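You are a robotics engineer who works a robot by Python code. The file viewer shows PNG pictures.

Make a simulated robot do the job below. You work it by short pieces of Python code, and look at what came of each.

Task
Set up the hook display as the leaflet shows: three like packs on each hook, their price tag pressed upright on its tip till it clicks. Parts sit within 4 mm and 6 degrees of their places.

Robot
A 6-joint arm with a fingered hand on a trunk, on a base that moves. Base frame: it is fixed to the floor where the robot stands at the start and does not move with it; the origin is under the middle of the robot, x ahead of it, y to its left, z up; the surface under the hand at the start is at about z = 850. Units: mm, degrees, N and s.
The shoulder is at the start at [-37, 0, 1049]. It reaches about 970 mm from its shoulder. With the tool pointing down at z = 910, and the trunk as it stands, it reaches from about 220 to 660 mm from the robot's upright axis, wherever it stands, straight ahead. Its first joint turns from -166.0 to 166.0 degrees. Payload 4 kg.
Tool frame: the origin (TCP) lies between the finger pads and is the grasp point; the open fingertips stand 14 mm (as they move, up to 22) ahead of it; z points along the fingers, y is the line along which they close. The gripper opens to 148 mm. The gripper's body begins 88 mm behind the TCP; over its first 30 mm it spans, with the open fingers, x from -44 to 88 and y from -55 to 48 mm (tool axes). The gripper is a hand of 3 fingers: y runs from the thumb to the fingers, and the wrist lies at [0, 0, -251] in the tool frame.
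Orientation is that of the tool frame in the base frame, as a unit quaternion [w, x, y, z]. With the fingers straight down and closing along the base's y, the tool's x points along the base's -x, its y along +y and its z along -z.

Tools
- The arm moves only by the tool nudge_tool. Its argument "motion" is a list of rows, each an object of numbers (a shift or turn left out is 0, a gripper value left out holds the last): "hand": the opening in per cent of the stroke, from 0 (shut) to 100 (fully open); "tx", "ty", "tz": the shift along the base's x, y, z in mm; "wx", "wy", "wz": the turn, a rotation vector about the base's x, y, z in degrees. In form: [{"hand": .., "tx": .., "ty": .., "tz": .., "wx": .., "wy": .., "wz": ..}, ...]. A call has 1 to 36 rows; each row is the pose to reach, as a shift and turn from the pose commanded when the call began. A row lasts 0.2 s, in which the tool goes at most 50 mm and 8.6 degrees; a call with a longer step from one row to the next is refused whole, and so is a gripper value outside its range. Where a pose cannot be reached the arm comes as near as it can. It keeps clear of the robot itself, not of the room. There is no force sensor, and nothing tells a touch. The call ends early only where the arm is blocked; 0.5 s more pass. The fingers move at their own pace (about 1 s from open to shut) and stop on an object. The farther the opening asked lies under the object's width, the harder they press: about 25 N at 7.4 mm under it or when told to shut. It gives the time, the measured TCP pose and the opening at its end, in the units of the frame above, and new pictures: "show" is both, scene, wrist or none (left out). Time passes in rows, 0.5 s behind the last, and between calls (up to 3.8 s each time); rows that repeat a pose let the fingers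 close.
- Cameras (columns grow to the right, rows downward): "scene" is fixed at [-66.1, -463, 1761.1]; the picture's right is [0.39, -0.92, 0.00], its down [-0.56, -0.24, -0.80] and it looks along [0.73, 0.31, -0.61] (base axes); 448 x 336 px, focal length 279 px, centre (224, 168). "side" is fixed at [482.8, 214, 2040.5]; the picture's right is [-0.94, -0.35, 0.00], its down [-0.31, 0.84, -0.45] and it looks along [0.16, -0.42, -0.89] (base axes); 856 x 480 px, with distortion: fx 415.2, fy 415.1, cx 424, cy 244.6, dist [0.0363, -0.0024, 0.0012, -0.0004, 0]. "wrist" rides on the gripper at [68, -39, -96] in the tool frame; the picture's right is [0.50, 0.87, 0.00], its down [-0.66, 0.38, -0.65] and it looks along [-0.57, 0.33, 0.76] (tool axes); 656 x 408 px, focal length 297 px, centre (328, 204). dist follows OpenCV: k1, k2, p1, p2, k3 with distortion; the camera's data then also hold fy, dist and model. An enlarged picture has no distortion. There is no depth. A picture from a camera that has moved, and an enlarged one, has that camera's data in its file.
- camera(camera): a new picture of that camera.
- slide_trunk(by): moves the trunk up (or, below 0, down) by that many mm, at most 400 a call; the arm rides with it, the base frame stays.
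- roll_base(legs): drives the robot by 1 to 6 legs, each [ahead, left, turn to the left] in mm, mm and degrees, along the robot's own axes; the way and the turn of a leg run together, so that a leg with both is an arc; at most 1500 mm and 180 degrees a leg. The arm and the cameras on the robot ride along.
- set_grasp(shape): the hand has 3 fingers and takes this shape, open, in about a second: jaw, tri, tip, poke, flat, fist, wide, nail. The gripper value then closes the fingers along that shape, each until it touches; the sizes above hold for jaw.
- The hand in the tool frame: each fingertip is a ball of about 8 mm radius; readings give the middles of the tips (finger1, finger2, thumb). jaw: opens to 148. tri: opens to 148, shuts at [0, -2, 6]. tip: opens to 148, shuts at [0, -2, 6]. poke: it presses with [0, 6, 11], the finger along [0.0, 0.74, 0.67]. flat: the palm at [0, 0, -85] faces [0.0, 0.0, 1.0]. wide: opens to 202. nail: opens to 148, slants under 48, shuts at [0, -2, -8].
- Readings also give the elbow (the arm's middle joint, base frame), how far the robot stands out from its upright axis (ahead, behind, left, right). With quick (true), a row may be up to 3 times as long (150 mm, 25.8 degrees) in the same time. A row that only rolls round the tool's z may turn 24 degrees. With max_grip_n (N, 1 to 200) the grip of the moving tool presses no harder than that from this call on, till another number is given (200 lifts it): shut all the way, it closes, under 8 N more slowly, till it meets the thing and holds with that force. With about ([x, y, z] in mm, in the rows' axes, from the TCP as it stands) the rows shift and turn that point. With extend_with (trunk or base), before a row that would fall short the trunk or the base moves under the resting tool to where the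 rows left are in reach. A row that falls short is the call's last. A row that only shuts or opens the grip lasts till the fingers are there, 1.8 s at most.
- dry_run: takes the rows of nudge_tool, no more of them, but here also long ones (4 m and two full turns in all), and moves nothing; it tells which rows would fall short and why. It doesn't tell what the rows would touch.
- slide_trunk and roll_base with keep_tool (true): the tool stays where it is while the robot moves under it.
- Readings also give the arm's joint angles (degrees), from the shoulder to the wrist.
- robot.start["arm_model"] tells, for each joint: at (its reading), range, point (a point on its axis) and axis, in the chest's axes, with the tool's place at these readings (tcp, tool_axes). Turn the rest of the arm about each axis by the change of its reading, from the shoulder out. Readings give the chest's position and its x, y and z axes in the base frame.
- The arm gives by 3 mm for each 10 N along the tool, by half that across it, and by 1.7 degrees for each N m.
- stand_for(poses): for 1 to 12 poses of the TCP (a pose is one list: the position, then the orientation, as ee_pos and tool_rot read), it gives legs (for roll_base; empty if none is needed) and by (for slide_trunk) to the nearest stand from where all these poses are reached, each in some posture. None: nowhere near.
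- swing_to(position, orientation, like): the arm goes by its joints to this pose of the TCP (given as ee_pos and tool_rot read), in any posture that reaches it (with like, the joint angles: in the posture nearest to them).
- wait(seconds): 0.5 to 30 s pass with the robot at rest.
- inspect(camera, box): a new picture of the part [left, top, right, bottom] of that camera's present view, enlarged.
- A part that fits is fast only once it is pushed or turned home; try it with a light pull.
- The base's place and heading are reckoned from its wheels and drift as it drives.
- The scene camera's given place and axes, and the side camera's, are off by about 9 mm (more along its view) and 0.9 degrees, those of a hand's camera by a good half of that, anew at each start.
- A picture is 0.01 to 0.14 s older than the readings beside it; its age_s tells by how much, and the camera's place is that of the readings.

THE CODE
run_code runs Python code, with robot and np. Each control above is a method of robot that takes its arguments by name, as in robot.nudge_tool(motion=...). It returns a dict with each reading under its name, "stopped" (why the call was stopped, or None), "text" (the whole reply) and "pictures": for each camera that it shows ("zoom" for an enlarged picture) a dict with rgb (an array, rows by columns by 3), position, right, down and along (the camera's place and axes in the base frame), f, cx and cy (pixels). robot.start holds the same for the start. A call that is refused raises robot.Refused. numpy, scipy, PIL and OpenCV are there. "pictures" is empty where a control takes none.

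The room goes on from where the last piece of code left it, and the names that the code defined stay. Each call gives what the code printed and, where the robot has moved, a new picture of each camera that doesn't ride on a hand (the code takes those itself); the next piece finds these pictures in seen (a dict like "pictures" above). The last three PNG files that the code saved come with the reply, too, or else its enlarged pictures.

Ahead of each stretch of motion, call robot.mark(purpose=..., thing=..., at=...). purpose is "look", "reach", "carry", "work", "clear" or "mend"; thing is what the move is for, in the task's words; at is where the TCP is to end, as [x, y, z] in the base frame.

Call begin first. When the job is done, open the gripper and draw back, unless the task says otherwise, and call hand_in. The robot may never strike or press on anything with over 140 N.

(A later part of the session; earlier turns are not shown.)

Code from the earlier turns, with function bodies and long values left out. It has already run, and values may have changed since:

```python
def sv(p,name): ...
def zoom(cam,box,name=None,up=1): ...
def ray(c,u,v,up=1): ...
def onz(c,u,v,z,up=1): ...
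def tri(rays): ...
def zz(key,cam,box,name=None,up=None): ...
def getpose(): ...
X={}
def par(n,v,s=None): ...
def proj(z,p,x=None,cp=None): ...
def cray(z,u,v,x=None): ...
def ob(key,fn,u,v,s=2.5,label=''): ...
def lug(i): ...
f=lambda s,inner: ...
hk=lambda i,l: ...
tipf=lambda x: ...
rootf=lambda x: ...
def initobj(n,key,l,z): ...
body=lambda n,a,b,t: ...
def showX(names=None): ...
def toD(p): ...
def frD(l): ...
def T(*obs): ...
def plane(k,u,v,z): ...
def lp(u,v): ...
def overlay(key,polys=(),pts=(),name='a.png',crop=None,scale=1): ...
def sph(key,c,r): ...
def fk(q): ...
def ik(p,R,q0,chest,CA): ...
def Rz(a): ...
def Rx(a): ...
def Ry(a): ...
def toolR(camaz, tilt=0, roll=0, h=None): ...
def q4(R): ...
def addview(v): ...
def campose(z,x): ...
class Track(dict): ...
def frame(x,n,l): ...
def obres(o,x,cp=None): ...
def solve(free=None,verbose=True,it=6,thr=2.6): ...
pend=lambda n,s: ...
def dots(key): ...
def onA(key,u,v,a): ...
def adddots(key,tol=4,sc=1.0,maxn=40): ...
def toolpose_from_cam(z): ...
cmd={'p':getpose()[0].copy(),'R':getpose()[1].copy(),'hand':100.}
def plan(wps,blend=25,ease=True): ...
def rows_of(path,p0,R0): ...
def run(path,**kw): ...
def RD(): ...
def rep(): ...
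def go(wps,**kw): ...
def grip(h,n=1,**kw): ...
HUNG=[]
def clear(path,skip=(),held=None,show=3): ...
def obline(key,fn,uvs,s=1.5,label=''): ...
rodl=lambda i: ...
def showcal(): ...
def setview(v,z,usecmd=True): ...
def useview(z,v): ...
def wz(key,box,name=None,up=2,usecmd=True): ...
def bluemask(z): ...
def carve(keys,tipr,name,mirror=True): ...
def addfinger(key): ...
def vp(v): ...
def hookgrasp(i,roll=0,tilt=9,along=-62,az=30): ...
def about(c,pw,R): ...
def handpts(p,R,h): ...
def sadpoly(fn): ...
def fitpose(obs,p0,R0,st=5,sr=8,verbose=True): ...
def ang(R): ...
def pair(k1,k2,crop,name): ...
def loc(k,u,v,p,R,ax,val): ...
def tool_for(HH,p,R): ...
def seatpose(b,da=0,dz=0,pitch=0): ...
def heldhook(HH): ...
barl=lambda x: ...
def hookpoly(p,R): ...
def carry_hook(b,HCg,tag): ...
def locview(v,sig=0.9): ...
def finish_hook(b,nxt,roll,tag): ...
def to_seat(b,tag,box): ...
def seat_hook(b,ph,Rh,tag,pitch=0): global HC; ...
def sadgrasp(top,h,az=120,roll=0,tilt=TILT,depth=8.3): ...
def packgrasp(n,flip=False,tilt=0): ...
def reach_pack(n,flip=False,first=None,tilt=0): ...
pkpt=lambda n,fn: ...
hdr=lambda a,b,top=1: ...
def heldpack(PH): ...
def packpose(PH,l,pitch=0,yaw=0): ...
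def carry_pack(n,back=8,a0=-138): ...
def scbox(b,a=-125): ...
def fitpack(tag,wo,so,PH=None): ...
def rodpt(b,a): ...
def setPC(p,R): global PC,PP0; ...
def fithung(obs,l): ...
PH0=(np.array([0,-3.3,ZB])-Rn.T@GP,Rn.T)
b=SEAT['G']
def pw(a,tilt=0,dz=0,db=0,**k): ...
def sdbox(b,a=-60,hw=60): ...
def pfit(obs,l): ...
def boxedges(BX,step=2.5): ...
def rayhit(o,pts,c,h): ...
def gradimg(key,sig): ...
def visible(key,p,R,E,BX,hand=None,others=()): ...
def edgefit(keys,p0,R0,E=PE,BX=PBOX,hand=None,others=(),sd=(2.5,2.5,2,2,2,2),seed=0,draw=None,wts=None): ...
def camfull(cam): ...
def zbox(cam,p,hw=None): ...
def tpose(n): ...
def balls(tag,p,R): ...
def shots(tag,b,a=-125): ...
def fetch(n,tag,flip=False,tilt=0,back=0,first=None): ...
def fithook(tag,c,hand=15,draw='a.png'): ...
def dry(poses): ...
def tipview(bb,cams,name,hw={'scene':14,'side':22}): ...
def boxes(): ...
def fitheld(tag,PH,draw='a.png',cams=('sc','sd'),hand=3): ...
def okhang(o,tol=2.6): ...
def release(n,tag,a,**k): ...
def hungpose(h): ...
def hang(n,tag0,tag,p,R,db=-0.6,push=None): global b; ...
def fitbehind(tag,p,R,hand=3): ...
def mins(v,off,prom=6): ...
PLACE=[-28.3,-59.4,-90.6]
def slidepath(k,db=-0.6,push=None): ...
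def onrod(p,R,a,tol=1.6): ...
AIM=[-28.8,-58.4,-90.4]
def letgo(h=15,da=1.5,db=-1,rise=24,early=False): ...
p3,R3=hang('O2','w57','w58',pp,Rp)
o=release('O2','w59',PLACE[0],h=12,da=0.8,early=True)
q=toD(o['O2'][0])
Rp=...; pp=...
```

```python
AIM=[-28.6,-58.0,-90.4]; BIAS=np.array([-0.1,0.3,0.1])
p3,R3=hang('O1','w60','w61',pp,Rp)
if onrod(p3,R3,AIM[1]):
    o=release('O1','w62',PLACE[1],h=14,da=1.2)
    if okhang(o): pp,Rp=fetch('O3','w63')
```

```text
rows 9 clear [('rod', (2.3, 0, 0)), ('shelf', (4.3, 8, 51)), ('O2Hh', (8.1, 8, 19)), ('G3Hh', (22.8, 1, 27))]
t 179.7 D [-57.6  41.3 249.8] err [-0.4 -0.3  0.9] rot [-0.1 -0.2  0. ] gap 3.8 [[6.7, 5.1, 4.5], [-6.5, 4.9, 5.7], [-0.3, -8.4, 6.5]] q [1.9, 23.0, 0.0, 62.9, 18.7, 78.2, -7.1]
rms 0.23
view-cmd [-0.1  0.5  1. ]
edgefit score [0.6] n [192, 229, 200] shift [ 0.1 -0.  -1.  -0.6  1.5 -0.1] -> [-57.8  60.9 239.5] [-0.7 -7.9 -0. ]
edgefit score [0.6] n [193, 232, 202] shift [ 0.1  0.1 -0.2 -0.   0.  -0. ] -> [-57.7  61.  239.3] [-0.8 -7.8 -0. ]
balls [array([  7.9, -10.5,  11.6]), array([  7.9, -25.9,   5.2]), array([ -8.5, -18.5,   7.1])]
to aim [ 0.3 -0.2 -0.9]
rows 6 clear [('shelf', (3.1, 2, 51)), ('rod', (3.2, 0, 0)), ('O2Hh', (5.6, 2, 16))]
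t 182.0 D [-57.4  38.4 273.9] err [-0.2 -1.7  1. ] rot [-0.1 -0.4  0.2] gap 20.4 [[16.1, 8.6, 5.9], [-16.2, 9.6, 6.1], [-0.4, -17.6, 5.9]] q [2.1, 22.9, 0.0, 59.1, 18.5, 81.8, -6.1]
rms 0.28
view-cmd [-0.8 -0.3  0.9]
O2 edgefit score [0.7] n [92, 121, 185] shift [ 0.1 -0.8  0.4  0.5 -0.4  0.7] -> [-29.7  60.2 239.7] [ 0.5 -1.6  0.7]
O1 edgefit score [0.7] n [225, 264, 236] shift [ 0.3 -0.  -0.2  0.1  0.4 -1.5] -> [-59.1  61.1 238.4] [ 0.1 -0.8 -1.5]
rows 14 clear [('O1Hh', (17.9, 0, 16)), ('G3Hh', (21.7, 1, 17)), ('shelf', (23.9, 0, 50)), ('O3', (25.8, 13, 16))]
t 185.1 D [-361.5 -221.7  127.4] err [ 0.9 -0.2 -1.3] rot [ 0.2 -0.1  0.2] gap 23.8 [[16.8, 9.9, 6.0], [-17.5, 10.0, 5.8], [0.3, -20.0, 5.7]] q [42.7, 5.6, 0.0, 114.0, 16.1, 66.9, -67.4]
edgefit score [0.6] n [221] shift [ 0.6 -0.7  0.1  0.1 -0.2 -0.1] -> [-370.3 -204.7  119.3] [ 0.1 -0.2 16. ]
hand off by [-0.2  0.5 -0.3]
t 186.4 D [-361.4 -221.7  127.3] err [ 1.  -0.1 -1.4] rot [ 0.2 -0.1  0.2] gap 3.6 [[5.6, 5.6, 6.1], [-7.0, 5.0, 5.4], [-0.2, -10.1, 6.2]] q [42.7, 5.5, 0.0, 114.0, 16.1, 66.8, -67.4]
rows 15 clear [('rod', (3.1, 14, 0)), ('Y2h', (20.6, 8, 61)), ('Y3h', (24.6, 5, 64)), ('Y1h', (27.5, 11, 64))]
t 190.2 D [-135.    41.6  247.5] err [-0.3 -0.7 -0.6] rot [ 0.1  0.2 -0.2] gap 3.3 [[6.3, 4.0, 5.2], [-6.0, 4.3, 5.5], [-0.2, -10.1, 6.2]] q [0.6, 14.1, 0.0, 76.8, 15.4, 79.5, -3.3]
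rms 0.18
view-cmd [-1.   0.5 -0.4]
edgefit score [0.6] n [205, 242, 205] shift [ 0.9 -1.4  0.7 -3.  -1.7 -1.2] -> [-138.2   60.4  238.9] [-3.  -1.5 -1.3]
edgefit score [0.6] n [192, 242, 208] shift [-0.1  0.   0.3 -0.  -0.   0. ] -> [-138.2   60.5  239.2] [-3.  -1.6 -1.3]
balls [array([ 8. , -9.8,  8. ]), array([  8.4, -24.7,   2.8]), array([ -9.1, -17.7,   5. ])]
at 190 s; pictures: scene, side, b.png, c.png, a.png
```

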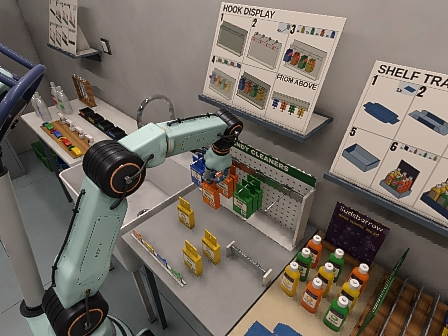

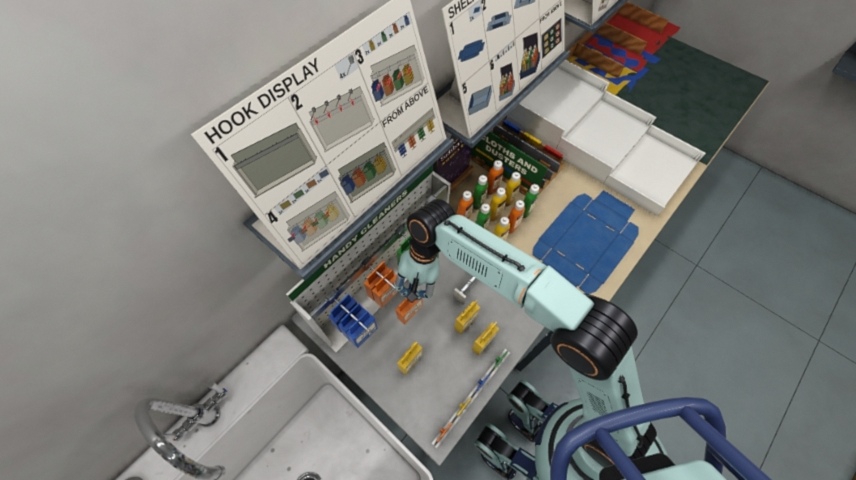

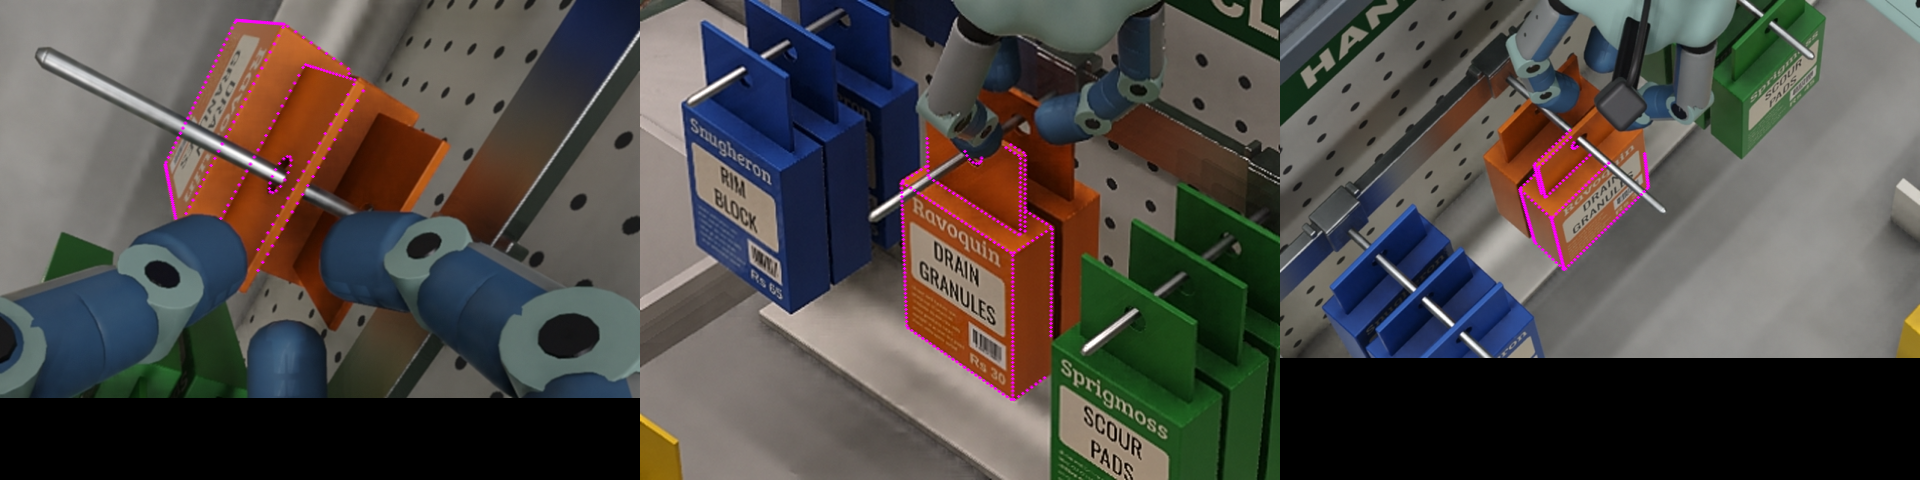

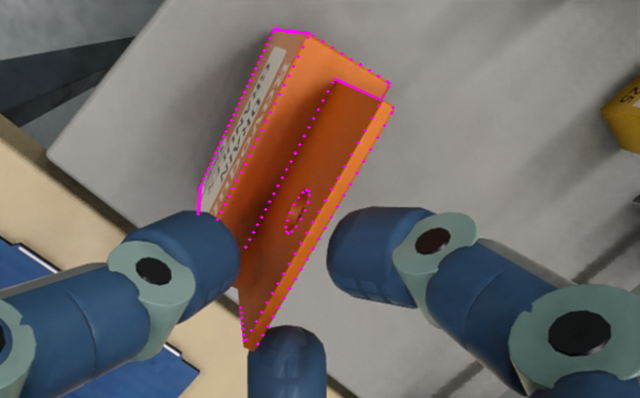

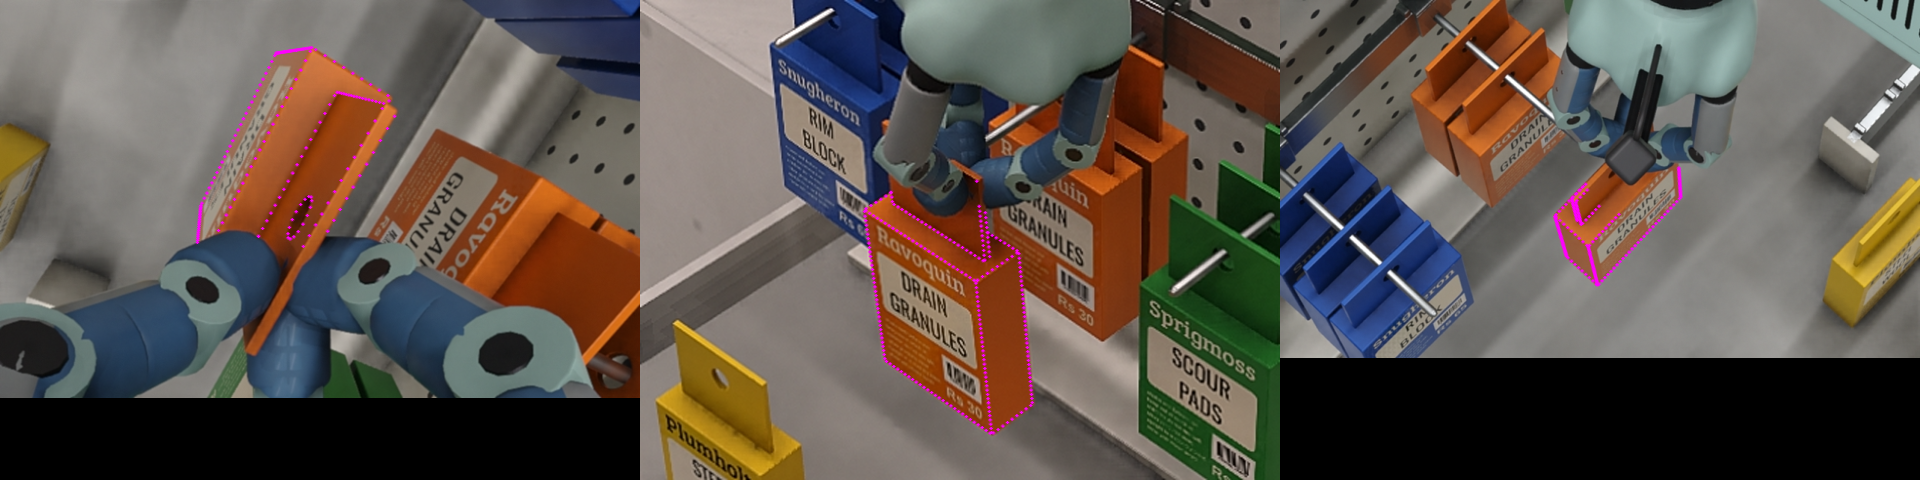

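```python
HUNG[-1]=('O1',-59.1,60)
def slidepath(k,db=-0.6,push=None):
    w=[pw(-129,db=db,dz=.2,v=8),pw(-113,db=db,dz=.2,v=6)]
    if k==0: w+=[pw(-85,1.5,0,db,v=18),pw(-40,12.5,-0.3,db,v=14),pw(AIM[0],15,-1.3,db,v=6)]
    if k==1: w+=[pw(-88,1,0,db,v=15),pw(-67,6,-0.5,db,v=12),pw(push or AIM[1],7,-1.3,db,v=6)]
    if k==2: w+=[pw(-98,0,0.2,db,v=10),pw(AIM[2],0,-0.4,db,v=6)]
    return plan(w,blend=4,ease=False)
p3,R3=hang('O3','w63','w64',pp,Rp,db=-1.4)
if onrod(p3,R3,AIM[2]):
    o=release('O3','w65',PLACE[2],h=13,da=1.0,db=-1.5)
    if okhang(o): pp,Rp=fetch('Y1','w66')
```

```text
rows 7 clear [('rod', (1.4, 0, 0)), ('shelf', (4.7, 6, 51)), ('O1Hh', (7.7, 6, 19)), ('G3Hh', (20.7, 1, 27))]
t 192.1 D [-85.9  40.4 246.6] err [ 1.1 -0.9 -0.1] rot [-0.2 -0.2 -0.2] gap 3.3 [[6.3, 4.0, 5.2], [-6.0, 4.3, 5.5], [-0.2, -10.1, 6.2]] q [1.9, 22.9, 0.0, 63.3, 18.2, 84.5, -5.1]
rms 0.74
  w64_all dots 28 max px 4.6
view-cmd [-0.1  0.5 -0.2]
edgefit score [0.6] n [192, 244, 225] shift [ 0.3 -0.  -0.9 -0.3  0.5  0.1] -> [-89.6  59.9 237.9] [-0.5 -1.3  0.2]
edgefit score [0.6] n [191, 245, 225] shift [ 0.  -0.  -0.1 -0.   0.   0. ] -> [-89.6  59.9 237.9] [-0.5 -1.3  0.2]
balls [array([ 7.5, -9.8,  9. ]), array([  8. , -24.7,   3.7]), array([ -9.5, -17.7,   5.8])]
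to aim [ 0.8 -1.3 -1.5]
rows 6 clear [('rod', (0.0, 0, 0)), ('shelf', (3.7, 2, 51)), ('O1Hh', (5.8, 2, 1))]
t 194.3 D [-85.1  37.9 271. ] err [ 1.8 -1.1  0.3] rot [-0.3 -0.3 -0.2] gap 18.9 [[14.9, 9.0, 5.8], [-15.0, 7.7, 5.8], [-0.7, -17.5, 6.0]] q [2.2, 23.1, 0.0, 59.2, 18.2, 88.4, -4.2]
rms 0.21
view-cmd [-0.1  0.3 -0.4]
O2 edgefit score [0.7] n [53, 118, 180] shift [ 0.2 -0.9  0.   0.6 -0.1  0.7] -> [-29.6  60.2 239.3] [ 0.6 -1.3  0.7]
O1 edgefit score [0.7] n [109, 149, 197] shift [-0.2 -0.1 -0.  -0.  -0.  -1.3] -> [-59.3  61.1 238.5] [ 0.  -1.2 -1.3]
O3 edgefit score [0.7] n [219, 279, 268] shift [ 0.8 -1.1 -0.1  0.7  0.5 -1.6] -> [-89.8  60.1 237.7] [ 0.7 -0.7 -1.6]
rows 9 clear [('O3Hh', (7.9, 0, 16)), ('rod', (24.4, 0, 32)), ('Y1', (25.8, 8, 16)), ('shelf', (29.9, 0, 51))]
t 196.4 D [-201.1  115.   127.3] err [-0.6 -0.8 -1.4] rot [-0.1  0.  -0.1] gap 24.9 [[18.5, 9.8, 6.3], [-17.5, 10.7, 6.8], [0.8, -19.5, 5.8]] q [-9.0, 10.6, 0.0, 103.1, 16.1, 55.5, -2.4]
edgefit score [0.7] n [222] shift [ 0.9 -0.   1.  -0.   0.2 -0.2] -> [-203.8  134.7  120.2] [-0.   0.2  1.9]
hand off by [-1.   0.  -1.3]
t 197.7 D [-201.2  114.9  127.7] err [-0.7 -0.8 -1. ] rot [-0.1  0.  -0.1] gap 3.5 [[9.6, 4.4, 6.4], [-5.9, 5.1, 7.6], [-0.1, -12.3, 6.6]] q [-9.1, 10.6, 0.0, 103.1, 16.1, 55.5, -2.3]
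rows 13 clear [('rod', (3.2, 12, 0)), ('Y2h', (51.7, 5, 70)), ('G3H', (53.1, 9, 54)), ('O3H', (62.0, 0, 27))]
t 201.2 D [-135.  -201.9  247.7] err [-0.3 -1.8 -0.4] rot [0.2 0.3 0.2] gap 4.0 [[6.9, 3.7, 4.6], [-5.8, 2.9, 4.9], [0.4, -11.0, 6.2]] q [27.7, 25.3, 0.0, 60.3, 18.0, 92.6, -28.0]
rms 0.2
view-cmd [-1.7 -0.5 -0.4]
edgefit score [0.7] n [205, 270, 287] shift [ 0.6 -0.8  1.1 -3.  -2.1 -2.2] -> [-139.2 -182.4  239.4] [-2.9 -1.9 -2.1]
edgefit score [0.7] n [195, 269, 282] shift [-0.  -0.   0.1 -0.  -0.  -0.1] -> [-139.3 -182.4  239.5] [-3.  -1.9 -2.2]
balls [array([ 8.2, -9.7,  8.5]), array([  7.8, -25. ,   3.2]), array([ -9.3, -17.8,   5. ])]
at 201 s; pictures: scene, side, b.png, c.png, a.png
```

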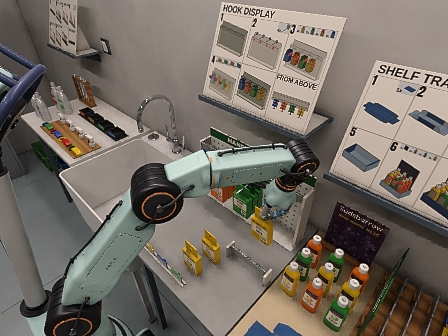

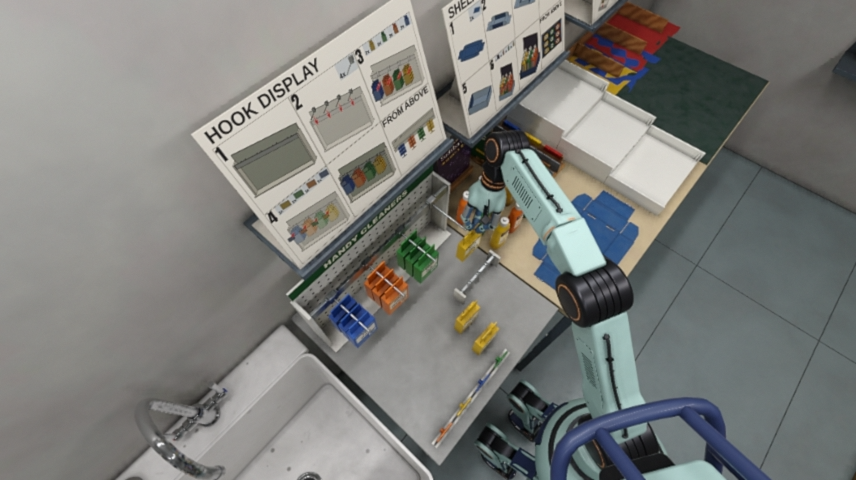

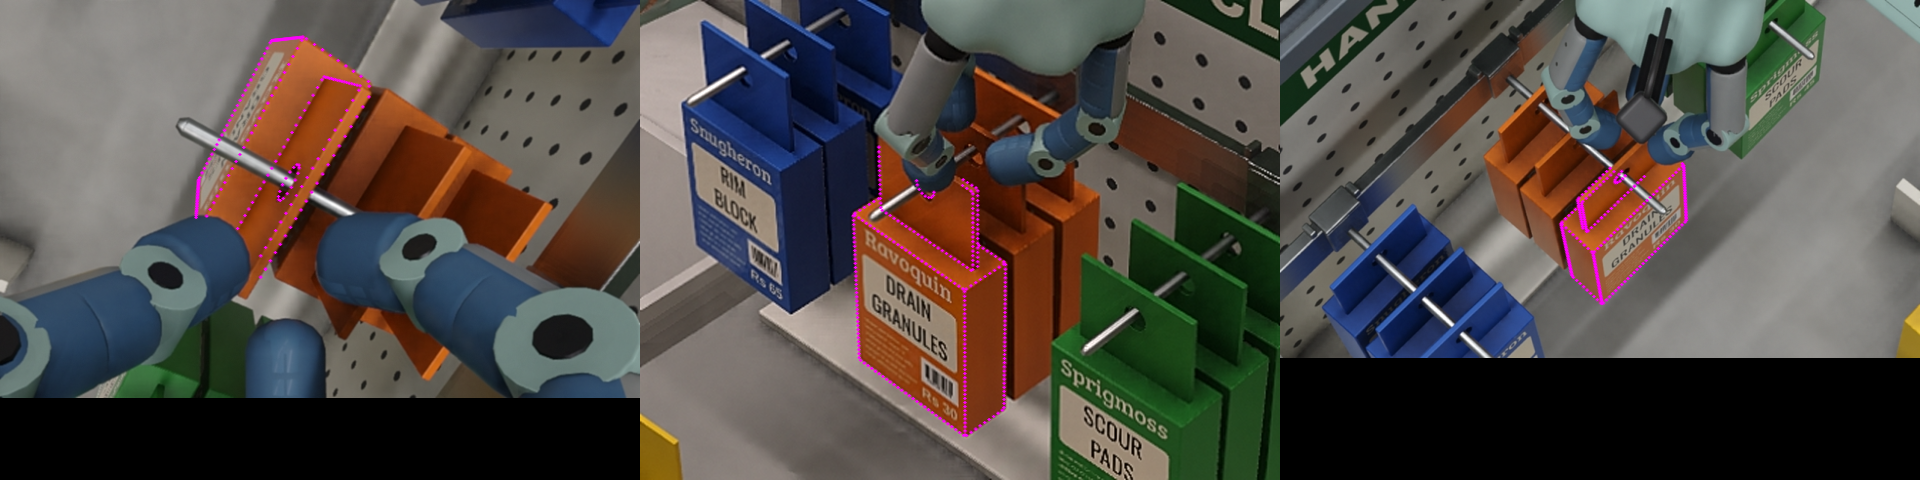

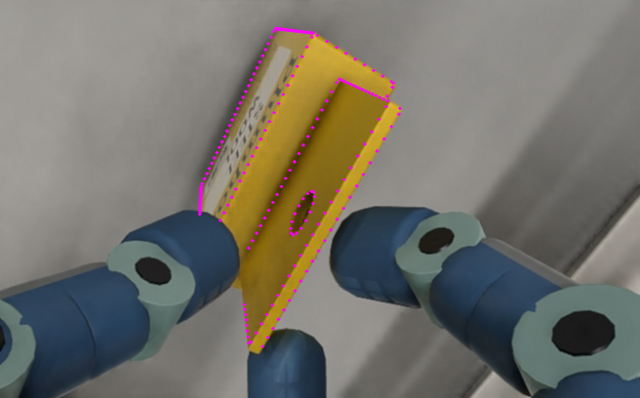

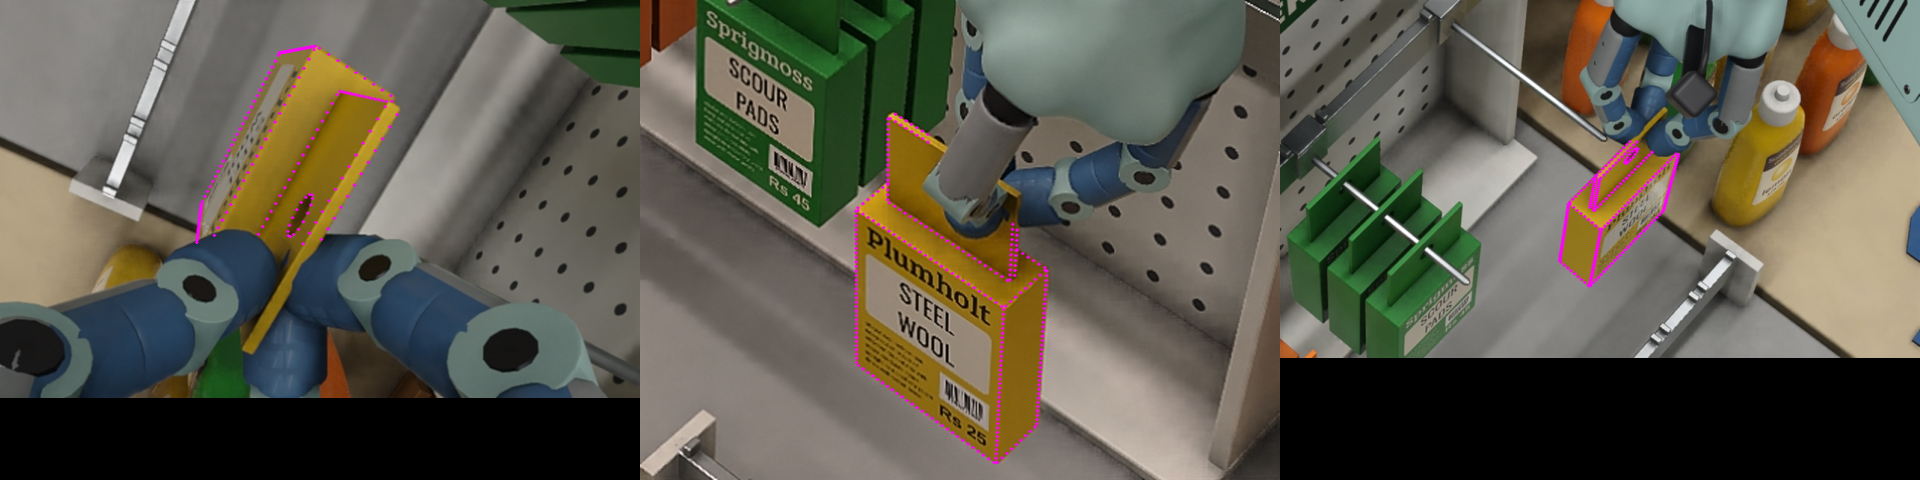

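```python
HUNG[-1]=('O3',-89.8,60)
zz('s2_sc','scene',[300,110,420,230],'a.png',up=2.4); zz('s2_sd','side',[420,80,560,160],'b.png',up=1.4)
```

```text
at 201 s; pictures: a.png, b.png
```

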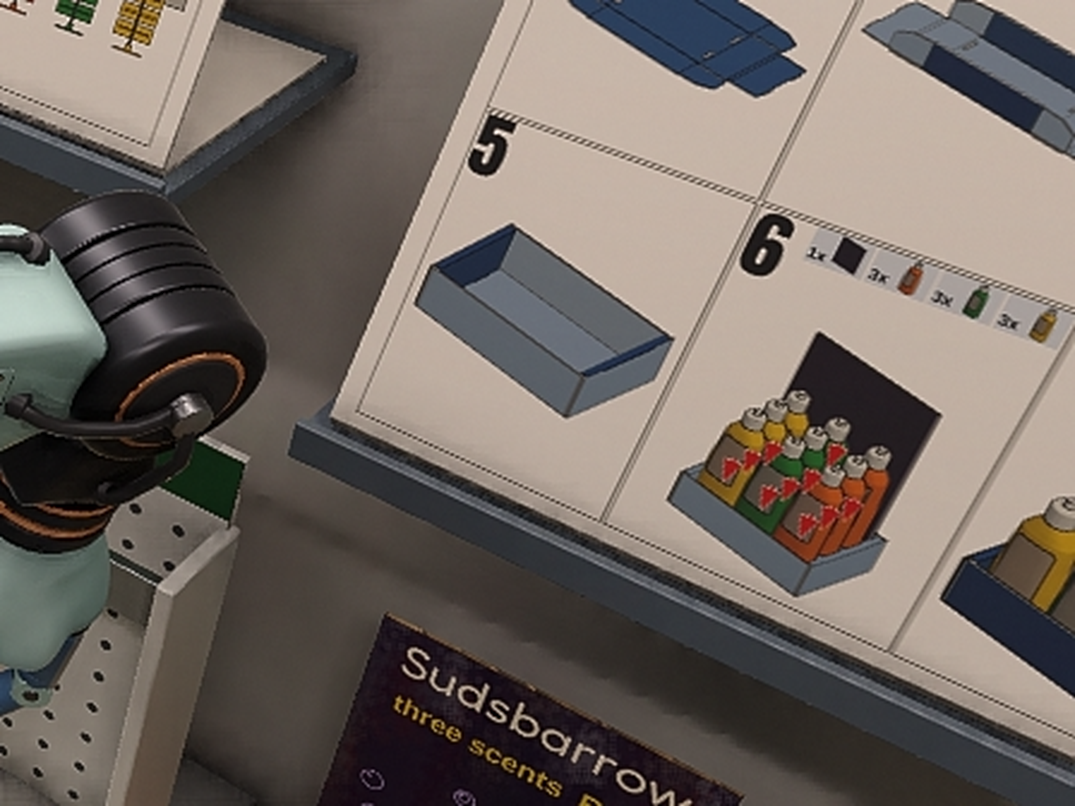

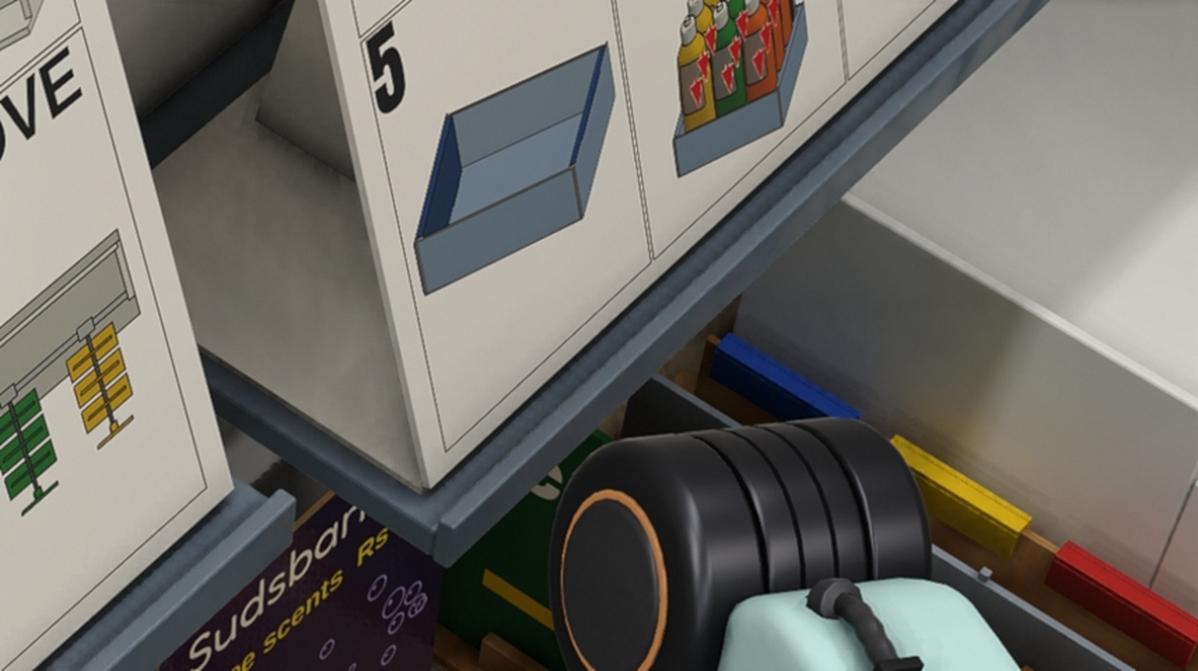

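```python
for s,c in (((450,530),(296,426)),((443,565),(289,456)),((427,489),(331,420)),((445,450),(357,411)),((651,259),(604,521)),((360,37),(488,108))):
    print(T(('s2_sd',)+s,('s2_sc',)+c))
w=packpose(PH0,rodpt(-180,-28.6),-15); 
for t,a in ((15,-28.6),(7,-58),(0,-90)):
    w=dict(zip(('p','R'),tool_for((vp('w66')[1].T@(pp-vp('w66')[0]),vp('w66')[1].T@Rp),frD(rodpt(-180,a)),RD()@Ry(-1.9-t)))); 
    print([toD(w['p']+w['R']@[0,0,-d]) for d in (135,185,215,251)])
```

```text
(array([ 617.8, -469.2, 1257.2]), [0.3, 0.3])
(array([ 618.3, -469.7, 1241. ]), [0.4, 0.4])
(array([ 628.9, -482.1, 1256.4]), [0.3, 0.3])
(array([ 627.1, -490.6, 1265. ]), [0.2, 0.2])
(array([ 592.8, -584.9, 1265. ]), [0.2, 0.2])
(array([ 669. , -506.6, 1388.3]), [0.1, 0.1])
[array([ -58.3, -240.8,  373.5]), array([ -69.9, -256.2,  419.7]), array([ -76.8, -265.5,  447.4]), array([ -85.2, -276.6,  480.6])]
[array([ -69. , -240.9,  375.6]), array([ -74. , -256.4,  422.9]), array([ -77.1, -265.6,  451.3]), array([ -80.7, -276.7,  485.3])]
[array([ -84.4, -241.1,  375.1]), array([ -83.7, -256.5,  422.7]), array([ -83.2, -265.7,  451.2]), array([ -82.7, -276.9,  485.4])]
at 201 s; pictures: none, as the robot has not moved
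```

```python
print(toD([617.8,-469.2,1257.2]),toD([628.9,-482.1,1256.4]),toD([669,-506.6,1388.3]))
_b3=boxes
def boxes(): return _b3()+[('shelf2',frD([60,-500,395]),X['D_h'],[90,203,9]),('leaf2',frD([30,-500,440]),X['D_h'],[45,195,40]),('leaf2b',frD([50,-500,520]),X['D_h'],[40,195,40])]
ROLL=0
def pw(a,tilt=0,dz=0,db=0,**k): return dict(zip(('p','R'),tool_for(PC,frD(rodpt(b,a)+[0,db,dz]),RD()@Rx(ROLL)@Ry(PP0-tilt))),**k)
b=-180; setPC(pp,Rp)
for ROLL in (0,-3,-5):
    for t,a in ((15,-28.6),(12,-28.6),(7,-58),(3,-58),(0,-90)):
        w=pw(a,t,-1,-1); print(ROLL,t,a,end=' '); clear([(w['p'],w['R'],0.),(w['p']+RD()@[1,-1,3],w['R'],12.),(w['p']+RD()@[0,-1.5,24],w['R'],12.)],show=5)
```

```text
[ -29.5 -297.3  403.2] [ -14.6 -305.6  402.4] [  31.5 -314.6  534.3]
0 15 -28.6 rows 3 clear [('bar', (-1.1, 1, 19)), ('saddle', (0.6, 1, 1)), ('rod', (3.4, 0, 0)), ('sideR', (4.2, 0, 25)), ('shelf2', (6.9, 2, 48))]
0 12 -28.6 rows 3 clear [('bar', (-2.2, 1, 21)), ('saddle', (-0.5, 1, 1)), ('sideR', (3.0, 0, 25)), ('rod', (3.0, 0, 0)), ('shelf2', (4.1, 2, 48))]
0 7 -58 rows 3 clear [('rod', (1.9, 0, 0)), ('shelf2', (12.3, 2, 48)), ('sideR', (18.0, 1, 25)), ('leaf2', (20.1, 1, 51)), ('shelf', (21.8, 2, 49))]
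0 3 -58 rows 3 clear [('rod', (1.4, 0, 0)), ('leaf2', (4.9, 1, 51)), ('shelf2', (7.3, 2, 48)), ('shelf', (13.3, 2, 50)), ('sideR', (14.7, 1, 26))]
0 0 -90 rows 3 clear [('rod', (0.5, 0, 0)), ('leaf2', (21.8, 1, 51)), ('shelf2', (22.0, 2, 48)), ('shelf', (26.9, 2, 50)), ('sideR', (39.4, 1, 27))]
-3 15 -28.6 rows 3 clear [('bar', (-1.1, 1, 19)), ('saddle', (0.6, 1, 1)), ('rod', (3.3, 0, 0)), ('sideR', (7.2, 1, 23)), ('shelf', (13.0, 2, 49))]
-3 12 -28.6 rows 3 clear [('bar', (-1.9, 1, 19)), ('saddle', (-0.5, 1, 1)), ('rod', (3.0, 0, 0)), ('shelf', (5.7, 2, 49)), ('sideR', (6.4, 0, 25))]
-3 7 -58 rows 3 clear [('rod', (1.8, 0, 0)), ('shelf', (14.7, 1, 50)), ('shelf2', (18.3, 2, 48)), ('sideR', (19.6, 1, 25)), ('bar', (24.8, 1, 25))]
-3 3 -58 rows 3 clear [('rod', (1.3, 0, 0)), ('shelf', (4.2, 1, 50)), ('leaf2', (13.3, 1, 51)), ('shelf2', (13.8, 2, 48)), ('sideR', (16.9, 1, 25))]
-3 0 -90 rows 3 clear [('rod', (0.4, 0, 0)), ('shelf', (18.4, 0, 51)), ('shelf2', (27.2, 1, 48)), ('leaf2', (28.2, 1, 51)), ('leaf', (38.6, 1, 51))]
-5 15 -28.6 rows 3 clear [('bar', (-0.8, 1, 19)), ('saddle', (0.6, 1, 1)), ('rod', (3.3, 0, 0)), ('shelf', (8.9, 2, 49)), ('sideR', (9.0, 1, 23))]
-5 12 -28.6 rows 3 clear [('bar', (-1.8, 1, 19)), ('saddle', (-0.5, 1, 1)), ('shelf', (0.9, 2, 49)), ('rod', (3.0, 0, 0)), ('sideR', (8.2, 1, 23))]
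-5 7 -58 rows 3 clear [('rod', (1.8, 0, 0)), ('shelf', (9.9, 1, 50)), ('sideR', (20.8, 1, 25)), ('shelf2', (22.5, 2, 48)), ('bar', (25.3, 1, 22))]
-5 3 -58 rows 3 clear [('shelf', (-1.7, 1, 50)), ('rod', (1.2, 0, 0)), ('leaf', (18.1, 1, 51)), ('sideR', (18.1, 1, 25)), ('shelf2', (18.3, 2, 48))]
-5 0 -90 rows 3 clear [('rod', (0.3, 0, 0)), ('shelf', (13.2, 0, 51)), ('shelf2', (30.9, 1, 48)), ('leaf', (33.6, 1, 51)), ('leaf2', (33.6, 1, 51))]
at 201 s; pictures: none, as the robot has not moved
```

```python
ROLL=-2.8; BIAS=np.array([-1.2,0,0]); AIM=[-29.5,-57.7,-90.4]
def onrod(p,R,a,tol=1.6):
    q=toD(p); e=q-rodpt(b,a); print('to aim',e); return abs(e[0])<tol and np.abs(e[1:]).max()<2.8 and abs(ang(R)[0]-ROLL)<3.5 and abs(ang(R)[2])<3
p3,R3=hang('Y1','w66','w67',pp,Rp,db=-1.0)
if onrod(p3,R3,AIM[0]):
    o=release('Y1','w68',PLACE[0],h=12,da=0.6,early=True)
    q=toD(o['Y1'][0]); HUNG[-1]=('Y1',float(q[0]),-180)
    if -35<q[0]<-26 and np.abs(ang(o['Y1'][1])).max()<10: pp,Rp=fetch('Y2','w69')
```

```text
rows 11 clear [('rod', (0.7, 1, 0)), ('bar', (4.2, 10, 21)), ('saddle', (4.6, 10, 3)), ('sideR', (7.1, 10, 25))]
t 203.9 D [ -26.6 -198.6  250.1] err [-0.   0.8  0.9] rot [-0.2  0.  -0.1] gap 3.7 [[6.5, 2.7, 5.2], [-5.8, 2.9, 4.9], [0.4, -11.0, 6.2]] q [25.2, 35.2, 0.0, 43.3, 24.0, 85.8, -29.8]
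rms 0.18
view-cmd [0.2 1.  0.5]
edgefit score [0.7] n [195, 248, 281] shift [-0.3  0.  -0.6 -0.7  1.1  0.7] -> [ -27.9 -180.3  240.1] [ -3.7 -16.    0.8]
edgefit score [0.7] n [195, 250, 281] shift [ 0.  0. -0. -0.  0.  0.] -> [ -27.9 -180.3  240.1] [ -3.7 -16.    0.8]
balls [array([  7.1, -10.2,   8.5]), array([  7.7, -25.2,   3.7]), array([ -9.4, -17.8,   5.3])]
to aim [ 1.6  0.3 -0.9]
at 204 s; pictures: scene, side, a.png
```

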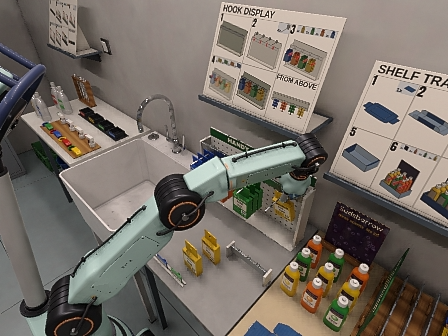

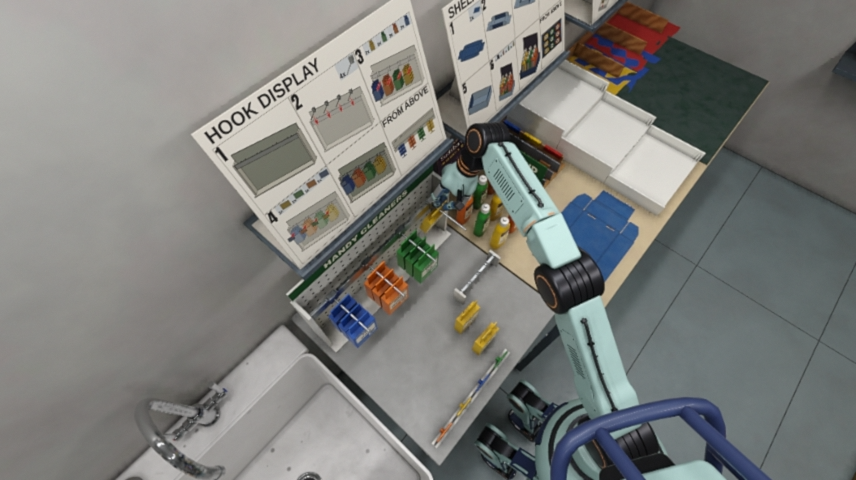

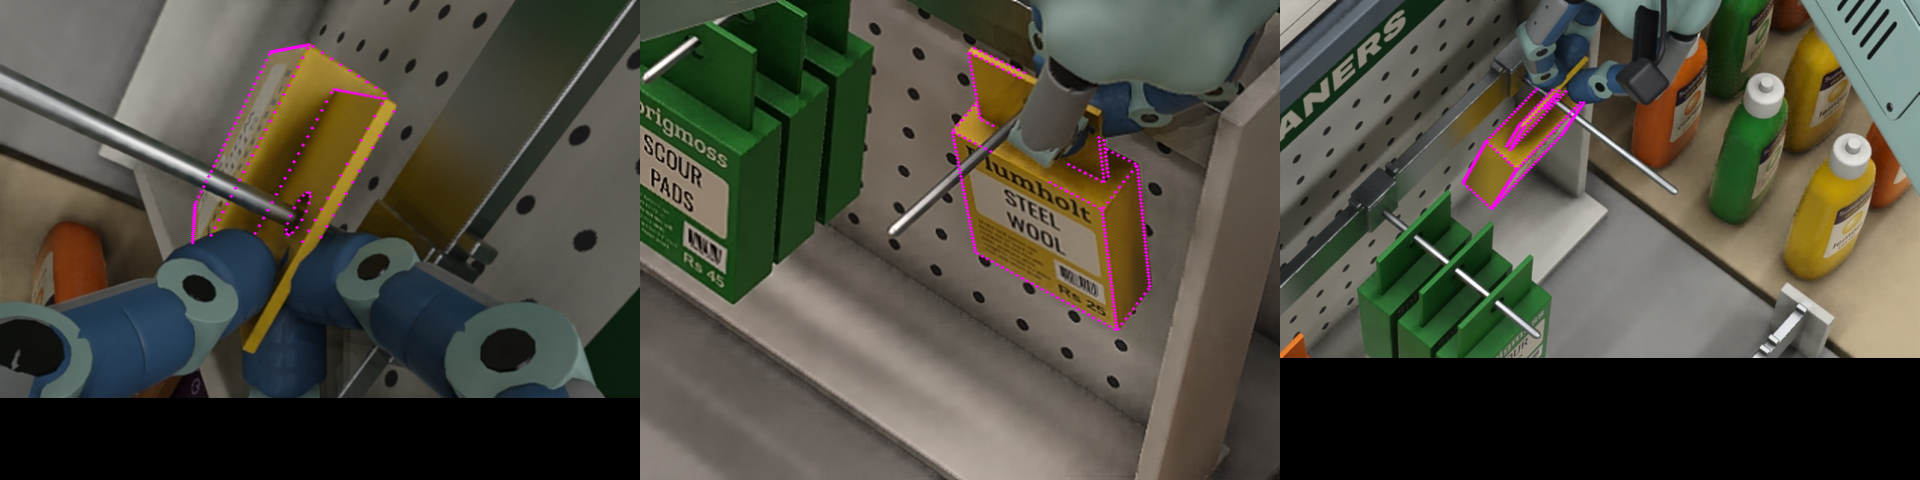

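```python
o=release('Y1','w68',PLACE[0],h=12,da=0.3,early=True)
q=toD(o['Y1'][0]); HUNG[-1]=('Y1',float(q[0]),-180)
if -35<q[0]<-26 and np.abs(ang(o['Y1'][1])).max()<10: pp,Rp=fetch('Y2','w69')
```

```text
rows 5 clear [('bar', (0.5, 0, 21)), ('saddle', (2.1, 0, 2)), ('rod', (3.3, 0, 0))]
t 206.0 D [ -26.  -200.6  274. ] err [0.6 0.3 0.8] rot [-0.2  0.  -0.1] gap 18.3 [[14.5, 8.2, 6.0], [-15.6, 8.4, 6.3], [-0.7, -16.2, 5.5]] q [25.5, 36.6, 0.0, 36.8, 24.0, 90.6, -28.0]
rms 0.19
view-cmd [-0.4  1.3  0.5]
Y1 edgefit score [0.6] n [192, 284, 311] shift [-2.4  0.9 -0.3 -0.9  0.3 -4.2] -> [ -30.6 -179.7  238.9] [-0.9 -0.9 -4.2]
rows 11 clear [('Y1Hh', (13.0, 0, 16)), ('rod', (20.0, 1, 32)), ('Y2', (25.8, 10, 16)), ('bar', (28.1, 0, 16))]
t 208.8 D [-246.3  -74.   128.6] err [-0.5  0.5 -0.1] rot [ 0.2 -0.1 -0.1] gap 24.2 [[17.7, 10.1, 5.3], [-18.7, 10.4, 5.6], [0.4, -20.7, 6.1]] q [17.7, 5.7, 0.0, 110.8, 20.8, 59.3, -26.2]
edgefit score [0.7] n [220] shift [ 0.7 -0.5  0.5 -0.1  0.1  0. ] -> [-247.7  -55.7  119.7] [-0.1  0.1 -2.7]
hand off by [-0.7  1.1 -0.7]
t 210.1 D [-246.2  -73.9  128.7] err [-0.4  0.6 -0. ] rot [ 0.2 -0.1 -0.1] gap 3.1 [[8.6, 5.5, 6.8], [-7.1, 5.3, 7.3], [0.1, -11.5, 7.0]] q [17.6, 5.7, 0.0, 110.8, 20.8, 59.3, -26.2]
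rows 10 clear [('rod', (3.2, 9, 0)), ('postL', (28.6, 0, 61)), ('Y3', (50.8, 0, 70)), ('G3H', (56.8, 9, 53))]
t 212.9 D [-134.7 -200.2  246.8] err [ 0.  -0.1 -1.3] rot [0.  0.  0.2] gap 4.0 [[6.0, 4.4, 4.2], [-6.0, 4.4, 4.9], [-0.5, -10.0, 6.8]] q [27.5, 25.1, 0.0, 60.7, 17.9, 92.2, -28.0]
rms 0.15
view-cmd [-1.   0.4 -1. ]
edgefit score [0.7] n [205, 270, 286] shift [ 1.4 -1.8  0.4 -2.1 -2.8 -3.3] -> [-137.6 -182.5  238. ] [-2.1 -2.7 -3.2]
edgefit score [0.7] n [194, 268, 290] shift [-0.  0.  0. -0. -0. -0.] -> [-137.7 -182.4  238. ] [-2.1 -2.7 -3.2]
balls [array([ 8.4, -9.5,  9.5]), array([  9. , -24. ,   4.2]), array([ -8.8, -17.6,   5.4])]
at 213 s; pictures: scene, side, b.png, c.png, a.png
```

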